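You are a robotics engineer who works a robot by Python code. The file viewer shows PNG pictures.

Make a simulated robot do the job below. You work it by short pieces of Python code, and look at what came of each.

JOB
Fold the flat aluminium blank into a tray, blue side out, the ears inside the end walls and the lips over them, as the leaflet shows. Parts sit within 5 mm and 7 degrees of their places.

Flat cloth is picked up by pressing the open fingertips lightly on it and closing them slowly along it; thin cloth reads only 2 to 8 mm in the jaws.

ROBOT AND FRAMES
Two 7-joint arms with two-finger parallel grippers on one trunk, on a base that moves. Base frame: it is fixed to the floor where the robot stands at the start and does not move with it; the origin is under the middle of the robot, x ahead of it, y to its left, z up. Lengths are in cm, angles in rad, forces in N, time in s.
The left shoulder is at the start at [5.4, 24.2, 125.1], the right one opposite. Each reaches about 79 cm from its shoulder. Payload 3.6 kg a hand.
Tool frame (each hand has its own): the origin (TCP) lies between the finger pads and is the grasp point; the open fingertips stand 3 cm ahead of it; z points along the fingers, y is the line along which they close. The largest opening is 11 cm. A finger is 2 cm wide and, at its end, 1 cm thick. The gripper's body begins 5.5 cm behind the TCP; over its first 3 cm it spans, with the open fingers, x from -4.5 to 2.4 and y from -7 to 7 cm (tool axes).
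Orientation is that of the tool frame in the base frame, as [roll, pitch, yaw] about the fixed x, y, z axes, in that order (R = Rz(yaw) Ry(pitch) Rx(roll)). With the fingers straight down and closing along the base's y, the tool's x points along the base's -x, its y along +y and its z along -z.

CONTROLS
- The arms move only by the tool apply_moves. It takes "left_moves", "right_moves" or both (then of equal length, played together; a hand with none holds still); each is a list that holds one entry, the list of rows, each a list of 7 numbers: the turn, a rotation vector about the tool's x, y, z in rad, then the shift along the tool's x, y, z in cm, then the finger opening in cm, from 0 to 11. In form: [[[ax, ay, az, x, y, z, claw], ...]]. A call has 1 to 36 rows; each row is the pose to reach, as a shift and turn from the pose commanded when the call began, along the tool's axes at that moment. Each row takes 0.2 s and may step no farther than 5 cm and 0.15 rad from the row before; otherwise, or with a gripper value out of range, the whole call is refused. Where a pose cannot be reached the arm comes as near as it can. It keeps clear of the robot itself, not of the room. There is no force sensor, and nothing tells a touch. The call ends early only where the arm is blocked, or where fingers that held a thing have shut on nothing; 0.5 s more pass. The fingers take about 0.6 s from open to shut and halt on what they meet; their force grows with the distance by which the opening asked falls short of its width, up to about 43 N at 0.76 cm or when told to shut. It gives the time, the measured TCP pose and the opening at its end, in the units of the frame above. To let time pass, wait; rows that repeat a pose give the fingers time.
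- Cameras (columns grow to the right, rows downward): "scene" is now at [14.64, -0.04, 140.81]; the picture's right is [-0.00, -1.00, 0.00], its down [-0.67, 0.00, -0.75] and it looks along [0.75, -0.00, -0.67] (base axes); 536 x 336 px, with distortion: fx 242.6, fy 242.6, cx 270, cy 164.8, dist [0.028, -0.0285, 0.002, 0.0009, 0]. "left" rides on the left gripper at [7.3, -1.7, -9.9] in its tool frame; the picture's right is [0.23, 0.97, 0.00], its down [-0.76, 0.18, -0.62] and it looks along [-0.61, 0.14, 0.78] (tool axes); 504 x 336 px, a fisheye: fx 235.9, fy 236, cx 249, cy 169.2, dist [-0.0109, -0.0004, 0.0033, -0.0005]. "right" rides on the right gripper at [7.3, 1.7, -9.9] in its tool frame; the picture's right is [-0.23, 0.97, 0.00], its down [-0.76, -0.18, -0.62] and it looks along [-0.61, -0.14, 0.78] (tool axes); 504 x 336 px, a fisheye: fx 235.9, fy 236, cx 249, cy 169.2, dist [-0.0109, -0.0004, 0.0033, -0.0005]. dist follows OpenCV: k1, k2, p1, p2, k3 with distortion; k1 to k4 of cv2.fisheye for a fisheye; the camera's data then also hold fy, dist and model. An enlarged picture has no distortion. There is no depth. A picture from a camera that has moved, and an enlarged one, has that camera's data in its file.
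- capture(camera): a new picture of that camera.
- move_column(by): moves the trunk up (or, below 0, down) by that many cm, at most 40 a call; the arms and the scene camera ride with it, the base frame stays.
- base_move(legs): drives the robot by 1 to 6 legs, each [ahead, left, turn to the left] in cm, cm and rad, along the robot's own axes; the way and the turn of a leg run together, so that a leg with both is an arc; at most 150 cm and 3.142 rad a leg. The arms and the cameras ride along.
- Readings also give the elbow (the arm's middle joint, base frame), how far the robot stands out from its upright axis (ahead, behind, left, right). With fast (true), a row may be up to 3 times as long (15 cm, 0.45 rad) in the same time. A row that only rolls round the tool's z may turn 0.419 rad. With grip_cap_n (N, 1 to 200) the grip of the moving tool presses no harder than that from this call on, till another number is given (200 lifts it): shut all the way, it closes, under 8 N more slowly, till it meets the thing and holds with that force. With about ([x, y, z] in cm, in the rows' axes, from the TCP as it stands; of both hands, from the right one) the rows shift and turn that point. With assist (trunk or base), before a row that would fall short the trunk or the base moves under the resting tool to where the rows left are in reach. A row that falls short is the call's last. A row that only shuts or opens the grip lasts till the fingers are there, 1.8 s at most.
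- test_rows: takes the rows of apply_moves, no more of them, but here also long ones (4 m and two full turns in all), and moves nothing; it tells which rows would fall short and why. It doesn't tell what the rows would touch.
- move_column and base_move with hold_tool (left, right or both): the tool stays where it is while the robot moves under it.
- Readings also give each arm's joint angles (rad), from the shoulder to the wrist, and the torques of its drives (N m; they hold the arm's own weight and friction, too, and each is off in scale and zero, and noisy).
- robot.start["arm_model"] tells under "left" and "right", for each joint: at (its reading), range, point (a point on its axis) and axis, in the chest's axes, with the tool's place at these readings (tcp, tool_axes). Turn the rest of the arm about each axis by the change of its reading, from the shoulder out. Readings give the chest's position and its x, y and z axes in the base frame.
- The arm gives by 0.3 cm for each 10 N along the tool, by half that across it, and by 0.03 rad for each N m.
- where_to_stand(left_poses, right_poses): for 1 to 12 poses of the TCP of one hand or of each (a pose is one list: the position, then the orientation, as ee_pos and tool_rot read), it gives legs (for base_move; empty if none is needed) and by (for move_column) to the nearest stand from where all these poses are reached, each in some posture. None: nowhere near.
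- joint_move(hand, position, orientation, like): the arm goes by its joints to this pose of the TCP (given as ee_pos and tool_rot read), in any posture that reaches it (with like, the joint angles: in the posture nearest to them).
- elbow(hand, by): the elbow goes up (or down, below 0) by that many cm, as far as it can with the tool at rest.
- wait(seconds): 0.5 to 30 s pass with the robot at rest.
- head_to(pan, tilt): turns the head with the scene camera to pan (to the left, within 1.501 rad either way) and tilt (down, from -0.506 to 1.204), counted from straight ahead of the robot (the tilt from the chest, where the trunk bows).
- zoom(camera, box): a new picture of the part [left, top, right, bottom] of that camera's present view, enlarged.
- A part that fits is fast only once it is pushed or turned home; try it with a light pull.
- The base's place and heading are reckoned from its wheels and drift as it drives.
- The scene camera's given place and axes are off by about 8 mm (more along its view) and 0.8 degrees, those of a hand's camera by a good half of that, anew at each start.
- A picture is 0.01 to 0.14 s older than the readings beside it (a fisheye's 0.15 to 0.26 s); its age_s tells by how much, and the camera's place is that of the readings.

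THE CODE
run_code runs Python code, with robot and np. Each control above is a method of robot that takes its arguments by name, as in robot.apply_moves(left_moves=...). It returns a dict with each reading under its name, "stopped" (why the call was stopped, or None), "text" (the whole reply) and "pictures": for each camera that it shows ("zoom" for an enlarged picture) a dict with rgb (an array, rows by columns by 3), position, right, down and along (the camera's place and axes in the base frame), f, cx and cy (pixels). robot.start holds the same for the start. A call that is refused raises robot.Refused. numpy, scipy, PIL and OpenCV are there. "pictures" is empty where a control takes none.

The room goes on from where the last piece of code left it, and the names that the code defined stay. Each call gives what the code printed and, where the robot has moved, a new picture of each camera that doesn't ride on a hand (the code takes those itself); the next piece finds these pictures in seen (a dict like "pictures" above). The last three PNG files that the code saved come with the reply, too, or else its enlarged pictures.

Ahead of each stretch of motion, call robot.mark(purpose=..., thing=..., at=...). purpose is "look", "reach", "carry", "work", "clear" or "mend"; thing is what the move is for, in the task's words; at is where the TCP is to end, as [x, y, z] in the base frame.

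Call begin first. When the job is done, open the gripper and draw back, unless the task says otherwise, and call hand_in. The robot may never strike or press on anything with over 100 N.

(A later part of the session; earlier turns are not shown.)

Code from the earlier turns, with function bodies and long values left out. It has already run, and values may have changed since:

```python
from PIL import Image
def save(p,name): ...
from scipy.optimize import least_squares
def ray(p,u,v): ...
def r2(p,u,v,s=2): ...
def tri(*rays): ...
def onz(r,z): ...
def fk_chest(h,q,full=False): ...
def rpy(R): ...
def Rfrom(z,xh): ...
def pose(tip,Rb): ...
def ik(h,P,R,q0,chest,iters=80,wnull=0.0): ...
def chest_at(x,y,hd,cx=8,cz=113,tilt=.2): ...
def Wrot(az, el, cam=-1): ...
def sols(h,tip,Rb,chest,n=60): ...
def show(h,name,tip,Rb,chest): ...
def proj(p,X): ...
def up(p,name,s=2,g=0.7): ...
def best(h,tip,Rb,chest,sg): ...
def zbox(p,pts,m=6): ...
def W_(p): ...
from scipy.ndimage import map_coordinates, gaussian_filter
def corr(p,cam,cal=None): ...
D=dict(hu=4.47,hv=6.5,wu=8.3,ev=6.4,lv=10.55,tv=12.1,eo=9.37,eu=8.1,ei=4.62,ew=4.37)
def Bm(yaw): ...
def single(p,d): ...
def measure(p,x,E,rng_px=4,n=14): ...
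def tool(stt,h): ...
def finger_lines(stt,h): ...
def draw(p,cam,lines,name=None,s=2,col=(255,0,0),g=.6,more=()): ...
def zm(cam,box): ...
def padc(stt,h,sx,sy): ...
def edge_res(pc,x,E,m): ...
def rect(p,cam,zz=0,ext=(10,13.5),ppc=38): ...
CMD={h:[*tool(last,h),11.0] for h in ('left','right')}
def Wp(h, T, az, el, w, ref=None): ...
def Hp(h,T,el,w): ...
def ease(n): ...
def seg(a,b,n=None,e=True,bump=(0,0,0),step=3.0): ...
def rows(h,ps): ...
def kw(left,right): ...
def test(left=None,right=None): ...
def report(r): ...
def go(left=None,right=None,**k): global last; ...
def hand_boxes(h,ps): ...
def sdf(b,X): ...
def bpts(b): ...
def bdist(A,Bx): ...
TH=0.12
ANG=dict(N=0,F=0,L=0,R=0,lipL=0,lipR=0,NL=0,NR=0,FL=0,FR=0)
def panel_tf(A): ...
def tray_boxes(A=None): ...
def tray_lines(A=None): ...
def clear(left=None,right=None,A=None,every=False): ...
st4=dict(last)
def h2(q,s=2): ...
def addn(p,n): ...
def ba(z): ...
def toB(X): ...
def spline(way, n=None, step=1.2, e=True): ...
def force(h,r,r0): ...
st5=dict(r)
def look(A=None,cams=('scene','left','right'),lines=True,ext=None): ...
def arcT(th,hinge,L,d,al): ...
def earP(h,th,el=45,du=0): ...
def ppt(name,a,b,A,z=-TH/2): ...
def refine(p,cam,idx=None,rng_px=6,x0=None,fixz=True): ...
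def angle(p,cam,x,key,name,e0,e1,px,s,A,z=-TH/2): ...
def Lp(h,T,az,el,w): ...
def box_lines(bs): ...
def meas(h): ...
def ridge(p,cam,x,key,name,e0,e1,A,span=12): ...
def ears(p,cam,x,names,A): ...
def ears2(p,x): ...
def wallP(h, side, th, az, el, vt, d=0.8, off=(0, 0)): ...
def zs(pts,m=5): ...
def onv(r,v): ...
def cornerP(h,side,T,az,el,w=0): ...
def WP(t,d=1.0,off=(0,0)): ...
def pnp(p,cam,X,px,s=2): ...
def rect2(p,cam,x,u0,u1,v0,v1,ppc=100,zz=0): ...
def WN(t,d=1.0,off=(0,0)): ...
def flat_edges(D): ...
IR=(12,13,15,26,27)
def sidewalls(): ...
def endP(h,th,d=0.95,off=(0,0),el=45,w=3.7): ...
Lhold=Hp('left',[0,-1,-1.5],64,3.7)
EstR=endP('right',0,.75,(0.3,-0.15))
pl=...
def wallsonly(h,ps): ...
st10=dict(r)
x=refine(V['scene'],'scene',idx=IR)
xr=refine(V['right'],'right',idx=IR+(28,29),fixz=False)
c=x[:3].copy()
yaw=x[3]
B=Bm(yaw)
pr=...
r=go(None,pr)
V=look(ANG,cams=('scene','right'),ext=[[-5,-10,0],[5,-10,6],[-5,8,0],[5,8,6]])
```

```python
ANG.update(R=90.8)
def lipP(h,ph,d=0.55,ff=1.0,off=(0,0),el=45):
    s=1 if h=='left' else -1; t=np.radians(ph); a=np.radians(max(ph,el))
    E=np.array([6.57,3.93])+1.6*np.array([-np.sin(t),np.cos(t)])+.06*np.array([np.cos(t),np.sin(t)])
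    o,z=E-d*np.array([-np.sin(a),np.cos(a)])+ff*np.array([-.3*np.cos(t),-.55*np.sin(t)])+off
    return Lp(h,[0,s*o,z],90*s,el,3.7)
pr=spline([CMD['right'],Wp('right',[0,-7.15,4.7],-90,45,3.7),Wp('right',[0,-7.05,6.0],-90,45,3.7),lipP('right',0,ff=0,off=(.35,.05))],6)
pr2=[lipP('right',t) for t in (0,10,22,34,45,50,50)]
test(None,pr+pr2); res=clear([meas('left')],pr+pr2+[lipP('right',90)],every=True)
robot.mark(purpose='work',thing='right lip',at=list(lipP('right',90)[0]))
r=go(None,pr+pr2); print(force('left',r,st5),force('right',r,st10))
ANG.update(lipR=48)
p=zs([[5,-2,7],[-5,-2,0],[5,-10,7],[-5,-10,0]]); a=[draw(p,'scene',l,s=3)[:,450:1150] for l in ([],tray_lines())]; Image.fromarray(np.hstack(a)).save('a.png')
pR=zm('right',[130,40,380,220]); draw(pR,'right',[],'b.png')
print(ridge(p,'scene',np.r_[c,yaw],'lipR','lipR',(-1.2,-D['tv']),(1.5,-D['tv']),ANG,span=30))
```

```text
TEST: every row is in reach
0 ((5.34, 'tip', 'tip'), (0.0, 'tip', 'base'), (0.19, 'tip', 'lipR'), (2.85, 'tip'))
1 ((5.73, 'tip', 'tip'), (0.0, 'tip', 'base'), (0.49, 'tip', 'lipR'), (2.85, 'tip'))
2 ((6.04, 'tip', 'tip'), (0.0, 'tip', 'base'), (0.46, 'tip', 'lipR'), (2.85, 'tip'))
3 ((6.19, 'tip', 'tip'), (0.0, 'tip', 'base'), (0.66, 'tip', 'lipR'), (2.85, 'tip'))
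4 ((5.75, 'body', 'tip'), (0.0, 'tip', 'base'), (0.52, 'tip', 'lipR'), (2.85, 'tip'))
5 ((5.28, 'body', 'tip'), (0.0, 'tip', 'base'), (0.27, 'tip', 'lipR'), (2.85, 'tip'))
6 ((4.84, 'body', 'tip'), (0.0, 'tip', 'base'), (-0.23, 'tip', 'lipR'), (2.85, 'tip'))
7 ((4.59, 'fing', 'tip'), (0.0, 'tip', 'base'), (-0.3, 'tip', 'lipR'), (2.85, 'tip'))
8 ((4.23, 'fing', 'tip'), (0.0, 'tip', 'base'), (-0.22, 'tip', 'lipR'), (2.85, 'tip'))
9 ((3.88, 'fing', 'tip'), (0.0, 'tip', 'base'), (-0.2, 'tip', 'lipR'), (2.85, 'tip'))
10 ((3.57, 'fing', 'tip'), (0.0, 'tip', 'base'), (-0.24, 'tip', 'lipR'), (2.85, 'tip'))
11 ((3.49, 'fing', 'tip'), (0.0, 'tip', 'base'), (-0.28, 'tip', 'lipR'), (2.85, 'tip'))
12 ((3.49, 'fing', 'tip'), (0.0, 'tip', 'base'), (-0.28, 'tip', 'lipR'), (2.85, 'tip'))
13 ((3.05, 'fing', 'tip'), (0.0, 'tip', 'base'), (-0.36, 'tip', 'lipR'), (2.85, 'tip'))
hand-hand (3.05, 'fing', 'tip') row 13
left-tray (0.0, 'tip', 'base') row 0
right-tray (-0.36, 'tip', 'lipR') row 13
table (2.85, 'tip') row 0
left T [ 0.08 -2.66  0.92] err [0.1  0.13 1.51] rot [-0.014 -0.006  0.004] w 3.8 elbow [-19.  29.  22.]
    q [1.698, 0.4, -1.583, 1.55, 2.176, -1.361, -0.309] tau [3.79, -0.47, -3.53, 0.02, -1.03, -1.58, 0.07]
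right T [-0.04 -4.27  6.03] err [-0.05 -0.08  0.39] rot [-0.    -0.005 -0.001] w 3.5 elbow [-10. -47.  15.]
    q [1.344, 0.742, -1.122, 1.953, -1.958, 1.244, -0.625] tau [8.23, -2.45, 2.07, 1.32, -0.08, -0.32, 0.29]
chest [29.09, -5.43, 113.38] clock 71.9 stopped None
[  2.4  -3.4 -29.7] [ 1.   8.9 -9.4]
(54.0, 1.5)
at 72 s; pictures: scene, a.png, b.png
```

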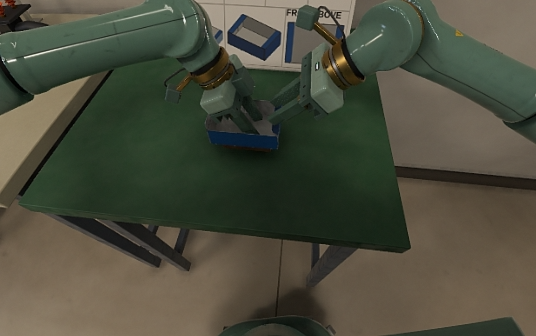

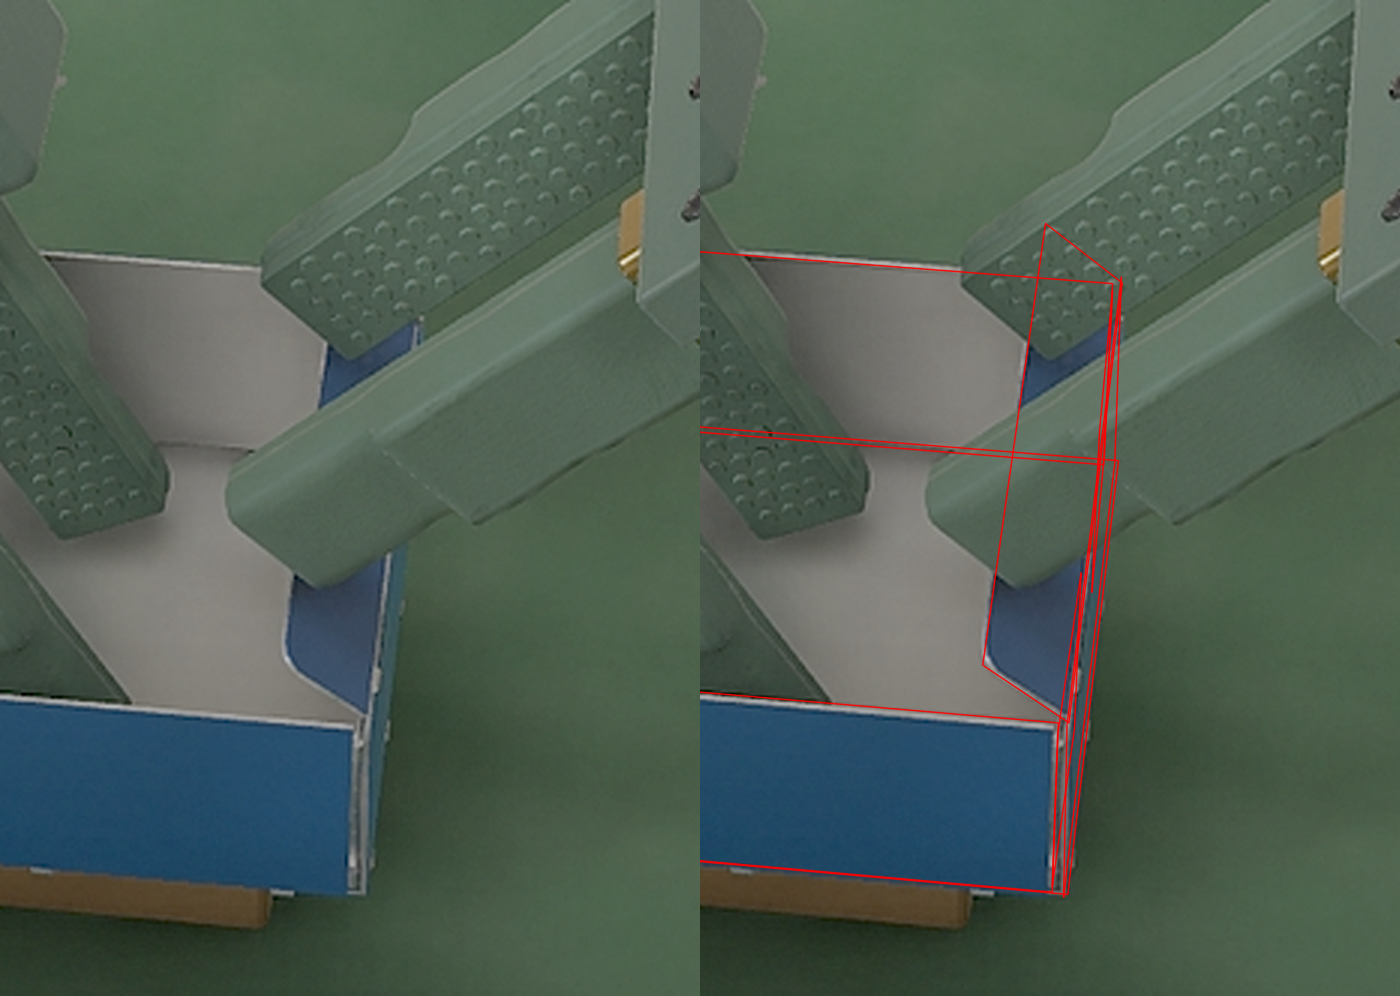

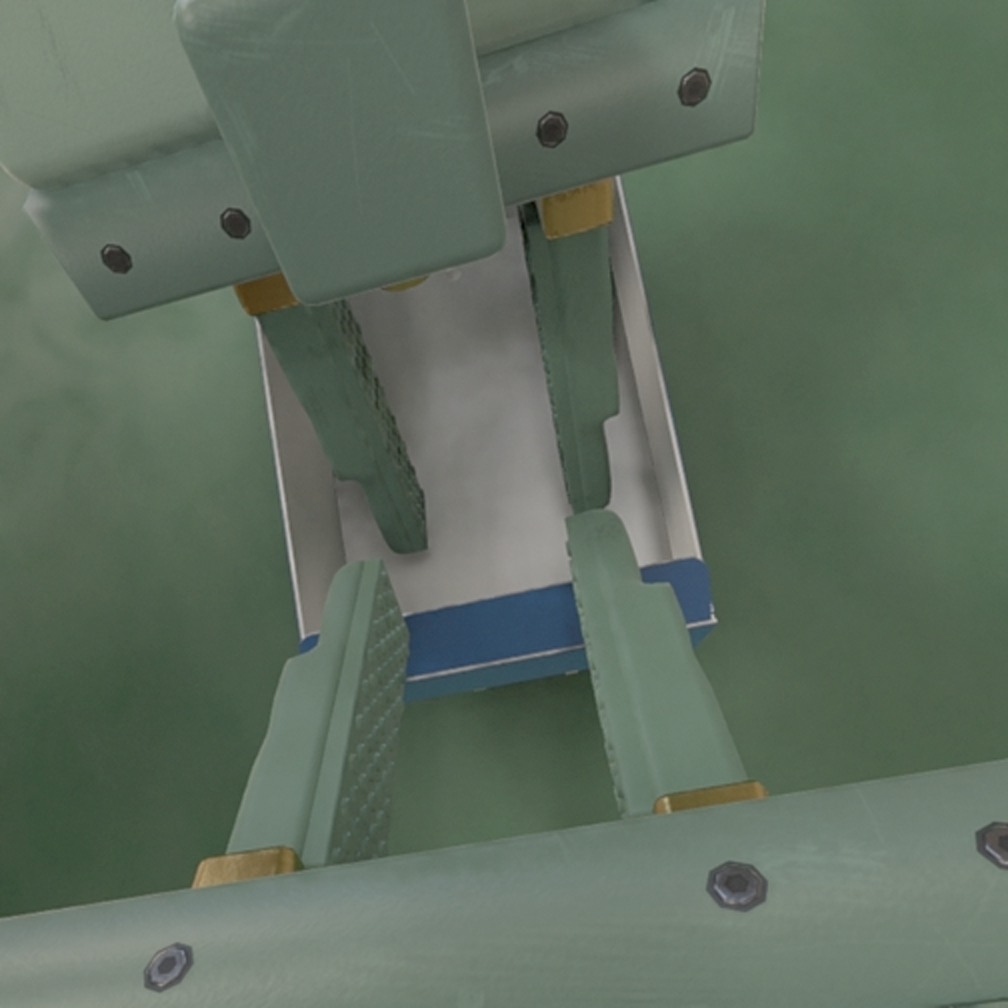

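```python
r=go(None,[lipP('right',t) for t in (58,68,78,84,84)]); print(force('left',r,st5),force('right',r,st10))
ANG.update(lipR=85)
def lipshot(s,A,name='a.png'):
    p=zs([[5,2*s,7],[-5,2*s,0],[5,10*s,7],[-5,10*s,0]]); q=proj(corr(p,'scene'),W_([-4,5.5*s,3.9]))[0]; S=8
    x0,y0=int(q[0]-45),int(q[1]-45); a=[draw(p,'scene',l,s=S)[y0*S:(y0+90)*S,x0*S:(x0+90)*S] for l in ([],tray_lines(A))]
    Image.fromarray(np.hstack(a)).save(name); return p,x0*S,y0*S
p,ox,oy=lipshot(-1,dict(ANG,lipR=89))
```

```text
left T [ 0.26 -2.83  0.81] err [ 0.28 -0.04  1.39] rot [-0.016 -0.006  0.004] w 3.8 elbow [-19.  30.  21.]
    q [1.696, 0.398, -1.581, 1.55, 2.176, -1.36, -0.309] tau [4.05, 0.72, -3.64, 0.4, -1.03, -1.75, 0.13]
right T [-0.09 -3.97  5.53] err [-0.1   0.11  0.55] rot [ 0.008 -0.006 -0.   ] w 3.49 elbow [ -9. -47.  14.]
    q [1.328, 0.74, -1.124, 1.951, -1.96, 1.225, -0.628] tau [7.6, 0.45, 1.56, 0.39, -0.3, 0.41, 0.15]
chest [29.01, -5.38, 113.19] clock 73.1 stopped None
[  1.4  -1.9 -28.7] [  1.    2.6 -10.1]
at 73 s; pictures: scene, a.png
```

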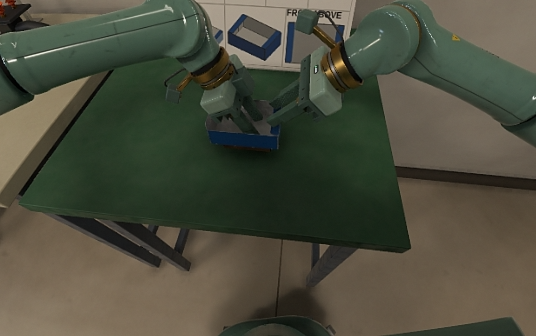

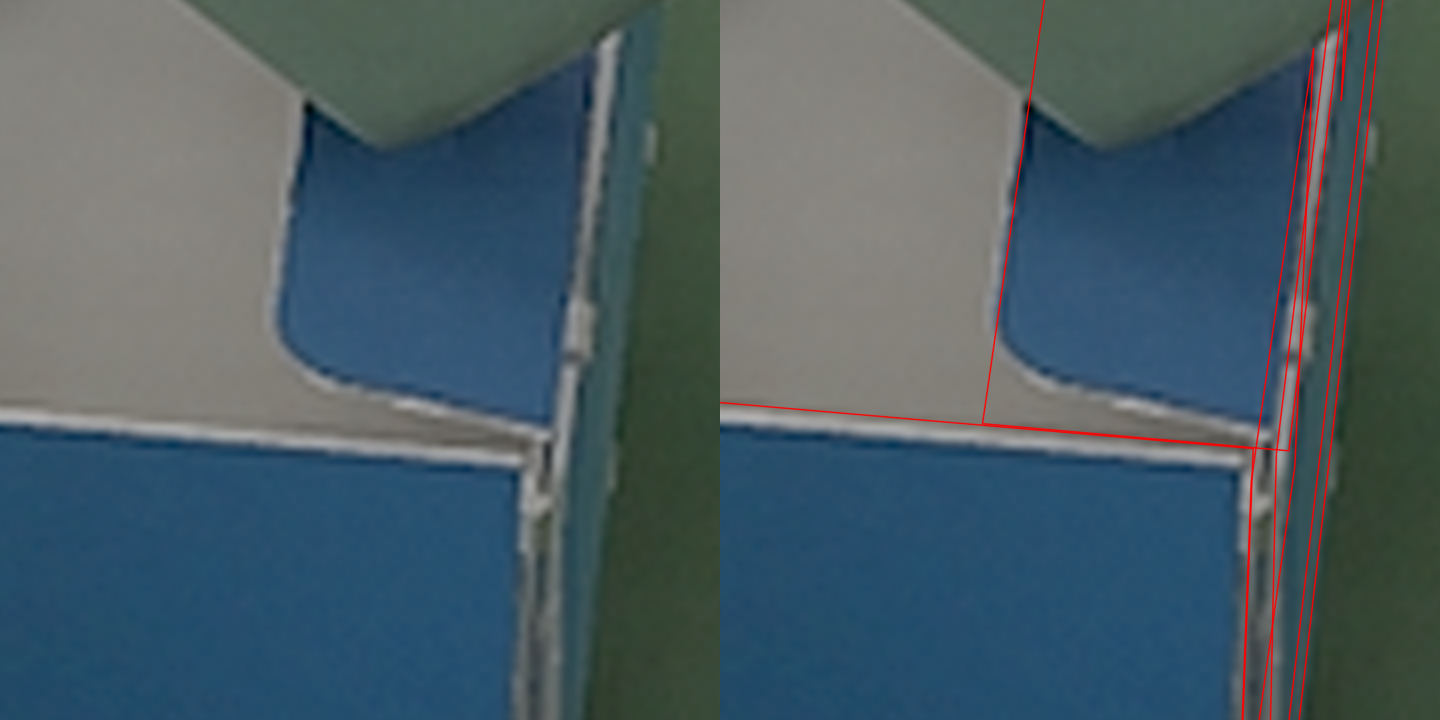

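```python
def lipang(p,s,A,rr=(0.25,1.15)):
    k='lipL' if s>0 else 'lipR'; pc=corr(p,'scene'); im=p['rgb'].astype(float); bl=gaussian_filter(im[:,:,0],.5)
    def line(a,r0=rr[0],r1=rr[1],n=14):
        AA=dict(A); AA[k]=a; return proj(pc,W_(np.linspace(ppt(k,-4.385,s*(D['lv']+r0),AA,-TH),ppt(k,-4.385,s*(D['lv']+r1),AA,-TH),n)))
    q=line(A[k]); ys=[]
    for x_,y_ in q:
        yy=np.arange(y_-9,y_+9,.05); pr_=map_coordinates(bl,[yy,np.full_like(yy,x_)],order=1); ys.append(yy[np.argmax(pr_>pr_[:30].mean()+22)])
    co=np.polyfit(q[:,0],ys,1); rs=np.std(np.polyval(co,q[:,0])-ys)
    a=least_squares(lambda a:[np.polyfit(*line(a[0]).T,1)[0]-co[0]],[A[k]]).x[0]
    return dict(lip=round(a,1),total=round(a+A[k[-1]],1),res=round(rs,2))
print(lipang(p,-1,dict(ANG,lipR=78)))
```

```text
{'lip': np.float64(77.4), 'total': np.float64(168.2), 'res': np.float64(0.12)}
at 73 s; pictures: none, as the robot has not moved
```

```python
def nudge(h,d,n=2):
    a=CMD[h]; b=[a[0]+B@np.array(d,float),a[1],a[2]]; return seg(a,b,n,e=False)+[b]
r=go(None,nudge('right',[0,0,-0.22])); print(force('right',r,st10))
p,ox,oy=lipshot(-1,dict(ANG,lipR=89)); print(lipang(p,-1,dict(ANG,lipR=86)))
```

```text
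left T [ 0.25 -2.84  0.81] err [ 0.27 -0.05  1.39] rot [-0.016 -0.006  0.004] w 3.8 elbow [-19.  30.  21.]
    q [1.696, 0.4, -1.581, 1.55, 2.176, -1.36, -0.309] tau [3.9, -0.24, -3.55, -0.02, -1.1, -1.66, 0.09]
right T [-0.04 -4.    5.49] err [-0.05  0.07  0.72] rot [ 0.009 -0.005 -0.   ] w 3.49 elbow [ -9. -47.  14.]
    q [1.325, 0.738, -1.126, 1.95, -1.962, 1.222, -0.627] tau [7.77, 0.05, 1.34, 0.31, -0.35, 0.39, 0.09]
chest [29.0, -5.39, 113.19] clock 73.8 stopped None
[  1.3   3.4 -10.6]
{'lip': np.float64(87.5), 'total': np.float64(178.3), 'res': np.float64(0.14)}
at 74 s; pictures: scene, a.png
```

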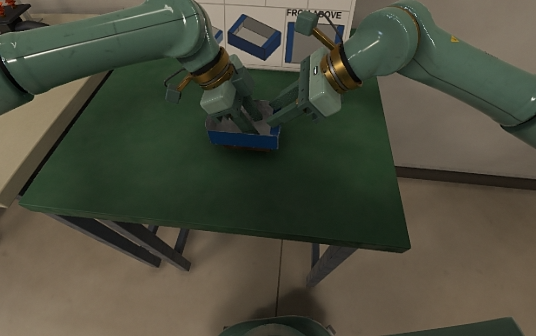

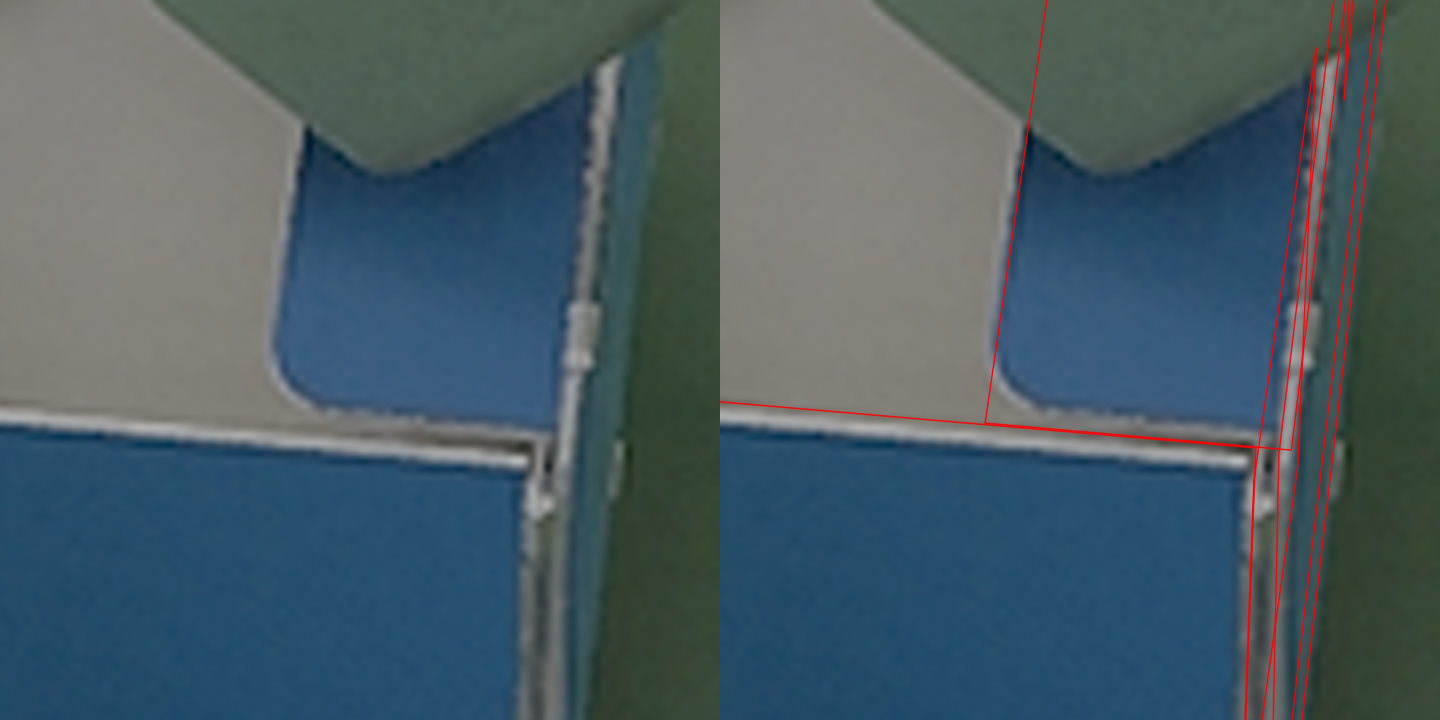

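```python
ANG.update(lipR=87.5)
Rhold=Hp('right',[0,1,-1.6],62,3.7); Lls=lipP('left',0,ff=0,off=(.4,.0))
pr=seg(CMD['right'],Lp('right',[0,-5.6,4.7],-90,45,3.7),2,e=False)
pr+=seg(pr[-1],Lp('right',[0,-5.3,5.2],-90,50,3.7),3,e=False)
pr+=spline([pr[-1],Lp('right',[0,-2.5,4.5],-90,57,3.7),Lp('right',[0,0.5,1.9],-90,62,3.7),Hp('right',[0,1,0.3],62,3.7),Rhold],13)
pl=[list(CMD['left'])]+spline([CMD['left'],Hp('left',[0,-1,0.5],64,3.7),Lp('left',[0,1.5,4.8],90,59,3.7),Lp('left',[0,5.6,6.7],90,50,3.7),Lp('left',[0,7.5,6.3],90,46,3.7),Lls],17)
test(pl,pr); res=clear(pl,pr,every=True)
print(wallsonly('left',pl[3:-1]),wallsonly('right',pr[2:-2]))
if min(q[0][0] for q in res)>2 and wallsonly('left',pl[3:-1])[0]>.5:
    robot.mark(purpose='reach',thing='left lip',at=list(Lls[0]))
    r=go(pl,pr); st11=dict(r); print(force('right',r,st4))
    V=look(ANG,cams=('scene','right'),ext=[[-5,-8,0],[5,-8,6],[-5,10,0],[5,10,6]])
```

```text
TEST: every row is in reach
0 ((3.59, 'body', 'tip'), (-0.43, 'tip', 'base'), (-0.0, 'tip', 'lipR'), (1.35, 'tip'))
1 ((3.5, 'body', 'tip'), (-0.42, 'tip', 'base'), (0.68, 'tip', 'lipR'), (1.88, 'tip'))
2 ((3.61, 'fing', 'tip'), (-0.24, 'tip', 'base'), (0.84, 'tip', 'lipR'), (2.53, 'tip'))
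3 ((3.21, 'fing', 'tip'), (0.43, 'tip', 'base'), (1.01, 'tip', 'lipR'), (3.28, 'tip'))
4 ((2.88, 'fing', 'tip'), (0.97, 'fing', 'F'), (1.17, 'tip', 'lipR'), (4.1, 'tip'))
5 ((2.3, 'tip', 'tip'), (1.2, 'fing', 'F'), (1.13, 'tip', 'lipR'), (5.0, 'tip'))
6 ((1.71, 'tip', 'tip'), (1.47, 'tip', 'F'), (1.31, 'tip', 'lipR'), (5.93, 'tip'))
7 ((1.11, 'tip', 'tip'), (1.47, 'tip', 'F'), (1.72, 'tip', 'F'), (6.8, 'tip'))
8 ((0.62, 'tip', 'tip'), (1.65, 'tip', 'F'), (1.59, 'tip', 'F'), (7.4, 'tip'))
9 ((1.1, 'tip', 'tip'), (2.01, 'tip', 'F'), (1.49, 'tip', 'F'), (7.0, 'tip'))
10 ((1.79, 'tip', 'tip'), (2.46, 'tip', 'F'), (1.47, 'tip', 'F'), (6.42, 'tip'))
11 ((2.01, 'body', 'cam'), (2.45, 'tip', 'lipL'), (1.47, 'tip', 'F'), (5.7, 'tip'))
12 ((2.2, 'body', 'cam'), (1.83, 'tip', 'lipL'), (1.14, 'fing', 'F'), (4.92, 'tip'))
13 ((2.94, 'body', 'cam'), (1.25, 'tip', 'lipL'), (0.97, 'fing', 'F'), (4.08, 'tip'))
14 ((4.02, 'body', 'cam'), (1.08, 'tip', 'lipL'), (0.34, 'tip', 'base'), (3.19, 'tip'))
15 ((4.62, 'body', 'cam'), (1.18, 'tip', 'lipL'), (-0.3, 'tip', 'base'), (2.42, 'tip'))
16 ((4.69, 'body', 'cam'), (0.8, 'tip', 'lipL'), (-0.39, 'tip', 'base'), (1.76, 'tip'))
17 ((4.72, 'body', 'cam'), (0.3, 'tip', 'lipL'), (-0.39, 'tip', 'base'), (1.25, 'tip'))
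hand-hand (0.62, 'tip', 'tip') row 8
left-tray (-0.43, 'tip', 'base') row 0
right-tray (-0.39, 'tip', 'base') row 16
table (1.25, 'tip') row 17
(0.8, 'tip', 'lipL') (0.84, 'tip', 'lipR')
at 74 s; pictures: scene
```

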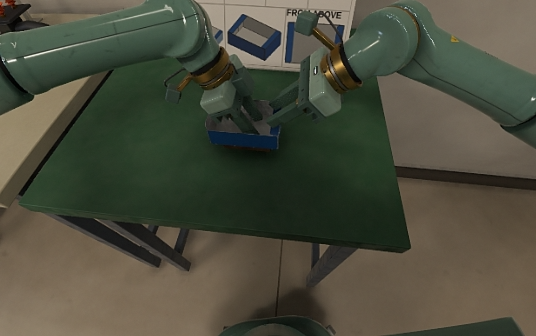

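```python
pr=seg(CMD['right'],Lp('right',[0,-5.6,4.7],-90,45,3.7),2,e=False)
pr+=seg(pr[-1],Lp('right',[0,-5.5,5.1],-90,52,3.7),5,e=False)
pr+=spline([pr[-1],Lp('right',[0,-2.7,4.3],-90,58,3.7),Lp('right',[0,0.5,1.8],-90,62,3.7),Hp('right',[0,1,0.3],62,3.7),Rhold],11)
pl=[list(CMD['left'])]+spline([CMD['left'],Hp('left',[0,-0.95,0.5],64,3.7),Lp('left',[0,1.9,4.6],90,58,3.7),Lp('left',[0,5.6,6.7],90,50,3.7),Lp('left',[0,7.5,6.3],90,46,3.7),Lls],15)
test(pl,pr); res=clear(pl,pr)
print(wallsonly('left',pl[3:-1]),wallsonly('right',pr[2:-2]))
if min(q[0][0] for q in res)>2 and wallsonly('left',pl[3:-1])[0]>.5:
    robot.mark(purpose='reach',thing='left lip',at=list(Lls[0]))
    r=go(pl,pr); st11=dict(r); print(force('right',r,st4))
    V=look(ANG,cams=('scene','right'),ext=[[-5,-8,0],[5,-8,6],[-5,10,0],[5,10,6]])
```

```text
TEST: every row is in reach
hand-hand (3.06, 'tip', 'tip') row 4
left-tray (-0.43, 'tip', 'base') row 0
right-tray (-0.39, 'tip', 'base') row 16
table (1.25, 'tip') row 17
(0.86, 'tip', 'lipL') (0.76, 'tip', 'lipR')
left T [0.01 5.82 6.72] err [ 0.   -0.18  0.16] rot [-0.002  0.     0.003] w 3.8 elbow [-25.  37.  20.]
    q [1.595, 0.688, -1.379, 1.545, 2.501, -1.421, -0.637] tau [15.54, 0.9, 7.26, 0.51, 0.44, 0.53, 0.18]
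right T [0.25 2.67 0.93] err [ 0.24 -0.13  1.55] rot [ 0.016 -0.007  0.003] w 3.49 elbow [ -6. -37.  16.]
    q [1.504, 0.414, -1.356, 1.698, -2.15, 1.422, -0.538] tau [-0.08, 0.01, -4.58, -0.36, -0.23, 1.36, 0.06]
chest [29.09, -5.39, 113.12] clock 77.7 stopped None
[ -0.4   1.8 -27.3]
at 78 s; pictures: scene, a.png, b.png
```

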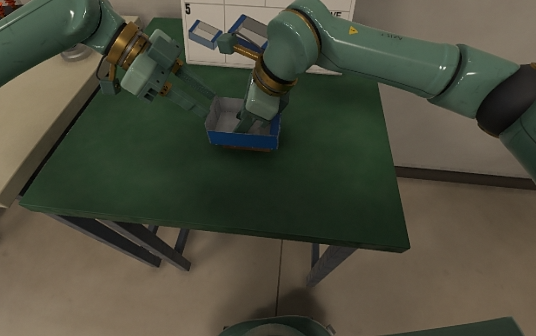

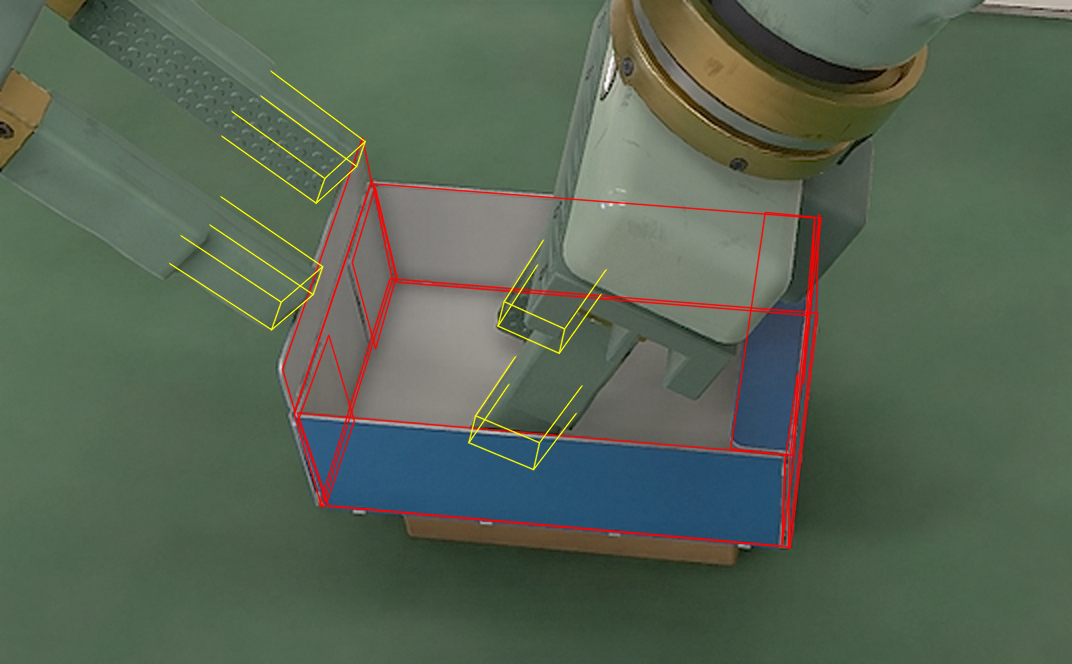

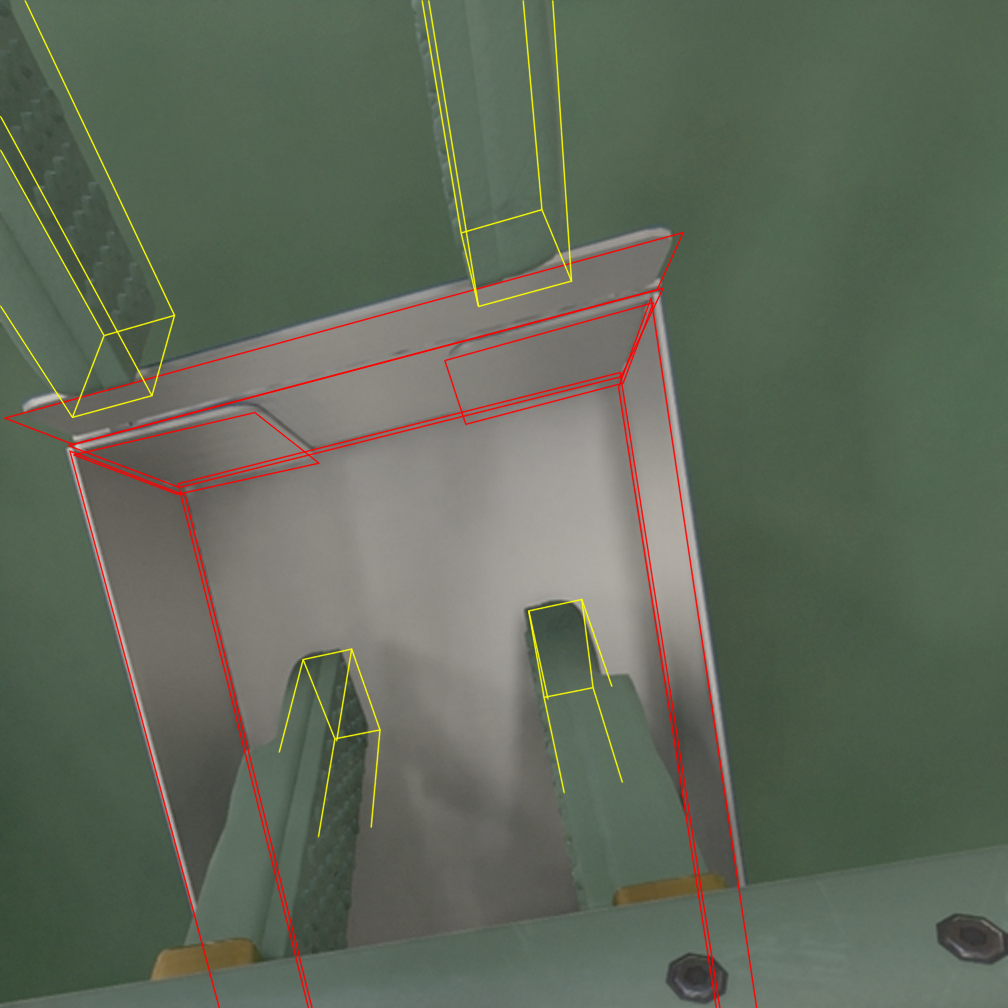

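```python
pl=[lipP('left',t,off=(0.05,-0.14+0.1*t/84)) for t in (0,10,22,34,46,58,69,79,84,84)]
test(pl); res=clear(pl,[meas('right')])
robot.mark(purpose='work',thing='left lip',at=list(lipP('left',90)[0]))
r=go(pl); print(force('right',r,st4),force('left',r,st11))
p,ox,oy=lipshot(1,dict(ANG,lipL=89)); print(lipang(p,1,dict(ANG,lipL=77)))
```

```text
TEST: every row is in reach
hand-hand (3.2, 'tip', 'tip') row 8
left-tray (-0.36, 'tip', 'lipL') row 1
right-tray (-0.06, 'tip', 'base') row 0
table (2.79, 'tip') row 0
left T [-0.05  4.13  5.57] err [-0.06  0.    0.62] rot [-0.009 -0.001  0.001] w 3.8 elbow [-24.  36.  19.]
    q [1.569, 0.656, -1.379, 1.552, 2.454, -1.375, -0.634] tau [11.28, 0.18, 3.75, -0.21, -0.72, -0.12, 0.06]
right T [0.24 2.65 0.92] err [ 0.23 -0.15  1.54] rot [ 0.016 -0.007  0.003] w 3.49 elbow [ -6. -37.  16.]
    q [1.504, 0.414, -1.356, 1.698, -2.15, 1.422, -0.538] tau [0.96, -1.84, -4.63, -0.15, -0.01, 1.5, 0.14]
chest [28.97, -5.39, 113.27] clock 79.8 stopped None
[ -1.7   2.1 -26.5] [  2.   -2.2 -10. ]
{'lip': np.float64(77.1), 'total': np.float64(168.4), 'res': np.float64(0.08)}
at 80 s; pictures: scene, a.png
```

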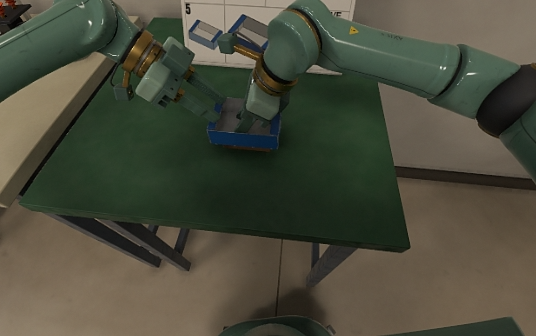

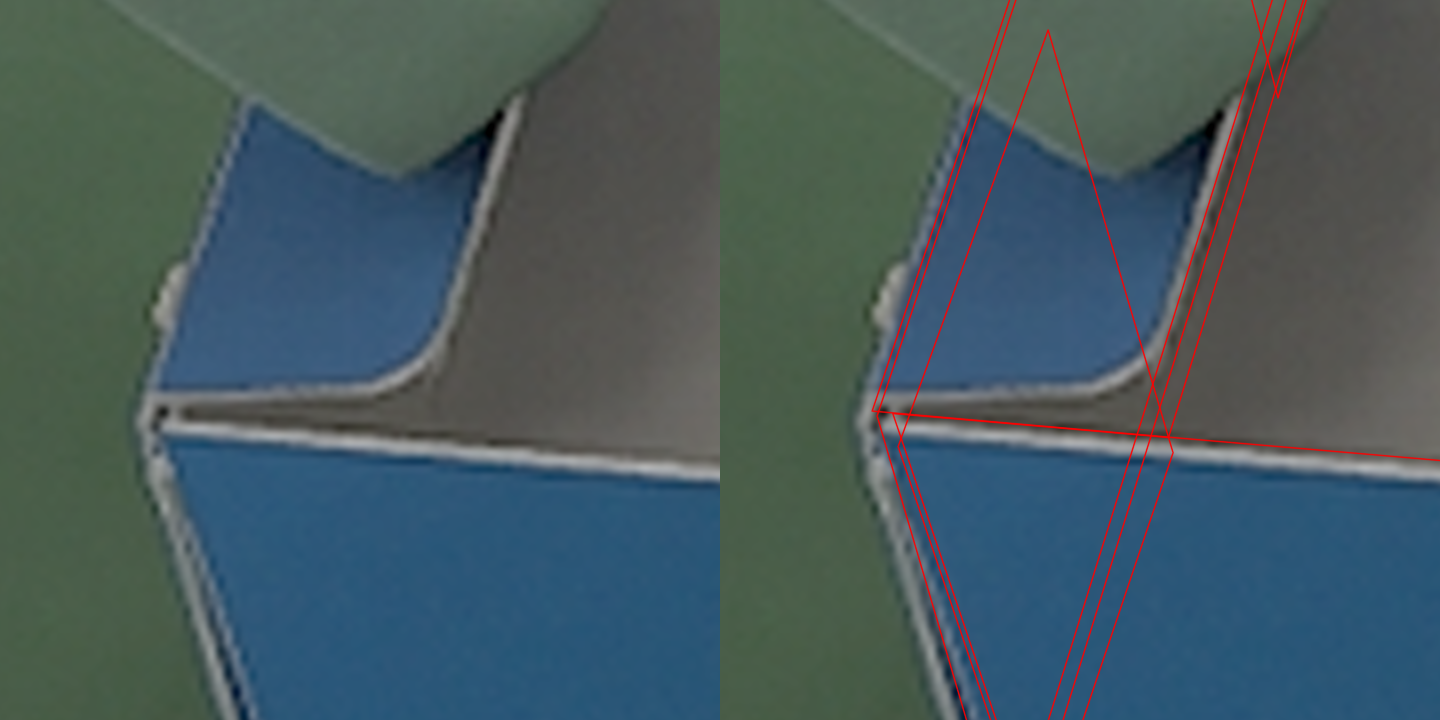

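```python
r=go(nudge('left',[0,0,-0.23])); print(force('left',r,st11))
p,ox,oy=lipshot(1,dict(ANG,lipL=89)); print(lipang(p,1,dict(ANG,lipL=87)))
```

```text
left T [-0.06  4.11  5.43] err [-0.06 -0.01  0.71] rot [-0.01 -0.    0.  ] w 3.8 elbow [-24.  36.  19.]
    q [1.58, 0.658, -1.405, 1.548, 2.464, -1.356, -0.653] tau [11.39, 1.04, 3.28, -0.12, -1.01, -0.17, 0.15]
right T [0.24 2.65 0.92] err [ 0.23 -0.15  1.54] rot [ 0.016 -0.008  0.001] w 3.49 elbow [ -6. -37.  16.]
    q [1.503, 0.414, -1.356, 1.696, -2.15, 1.421, -0.538] tau [1.38, -0.88, -4.43, -0.1, 0.02, 1.6, 0.2]
chest [28.9, -5.43, 113.3] clock 80.5 stopped None
[  2.5  -1.3 -10.7]
{'lip': np.float64(84.1), 'total': np.float64(175.4), 'res': np.float64(0.08)}
at 81 s; pictures: scene, a.png
```

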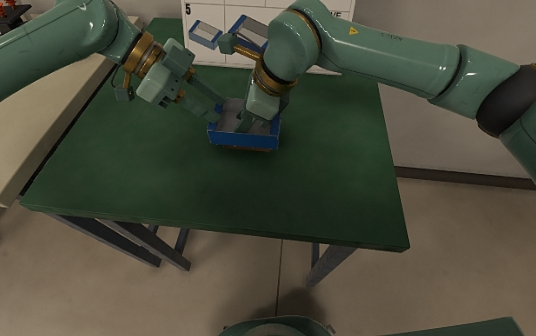

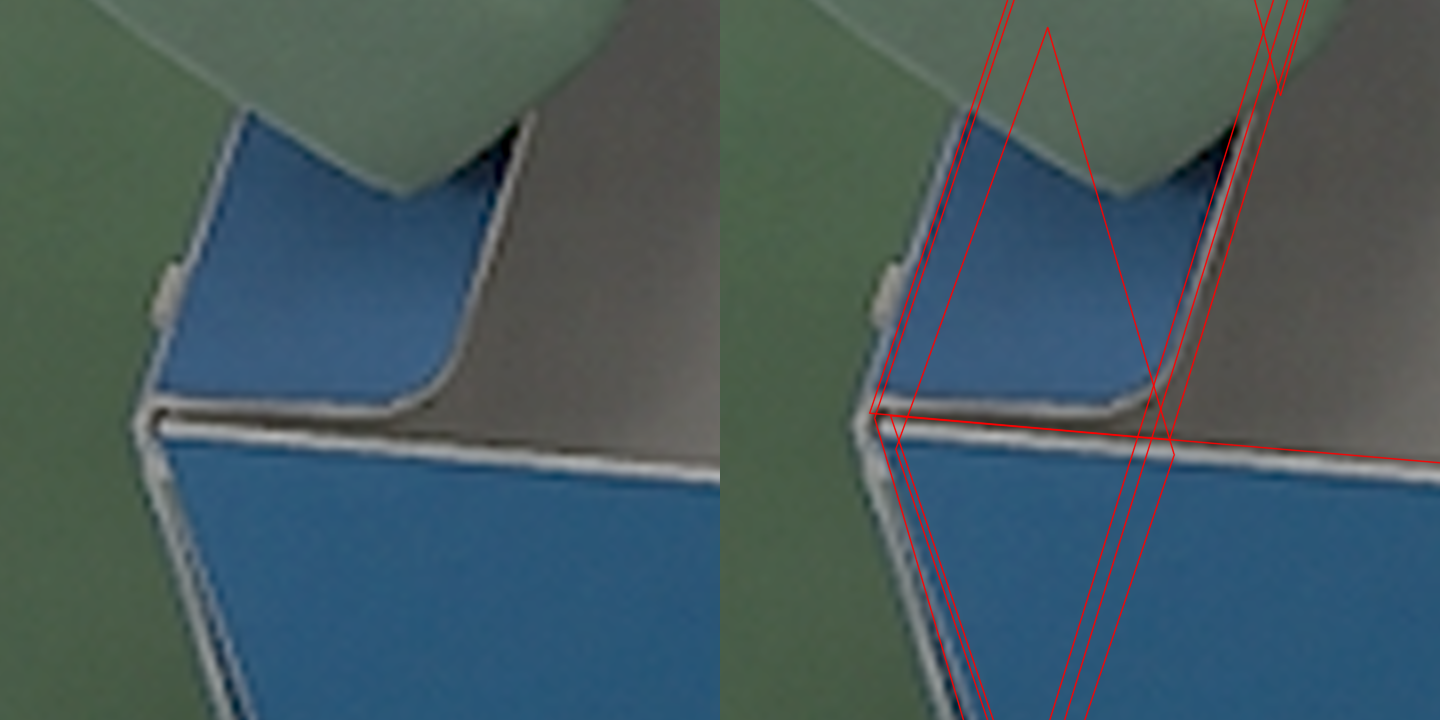

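```python
r=go(nudge('left',[0,0,-0.12],1)); print(force('left',r,st11))
p,ox,oy=lipshot(1,dict(ANG,lipL=89)); print(lipang(p,1,dict(ANG,lipL=88)))
p2,_,_=lipshot(-1,dict(ANG,lipR=89),'b.png'); print(lipang(p2,-1,dict(ANG,lipR=87)))
pR=zm('right',[130,20,380,200]); draw(pR,'right',[],'c.png')
```

```text
left T [0.04 4.06 5.22] err [ 0.03 -0.06  0.62] rot [-0.009 -0.003  0.003] w 3.8 elbow [-24.  36.  19.]
    q [1.576, 0.658, -1.405, 1.552, 2.457, -1.349, -0.654] tau [11.14, 2.32, 3.09, 0.5, -0.85, -0.57, 0.16]
right T [0.24 2.65 0.92] err [ 0.23 -0.15  1.54] rot [ 0.018 -0.007  0.001] w 3.49 elbow [ -6. -37.  16.]
    q [1.503, 0.414, -1.356, 1.698, -2.15, 1.421, -0.536] tau [1.35, -1.16, -4.68, 0.01, -0.16, 1.54, 0.1]
chest [28.93, -5.44, 113.29] clock 81.3 stopped None
[-0.4  0.8 -9.7]
{'lip': np.float64(95.9), 'total': np.float64(187.2), 'res': np.float64(0.14)}
{'lip': np.float64(87.1), 'total': np.float64(177.9), 'res': np.float64(0.09)}
at 81 s; pictures: scene, a.png, b.png, c.png
```

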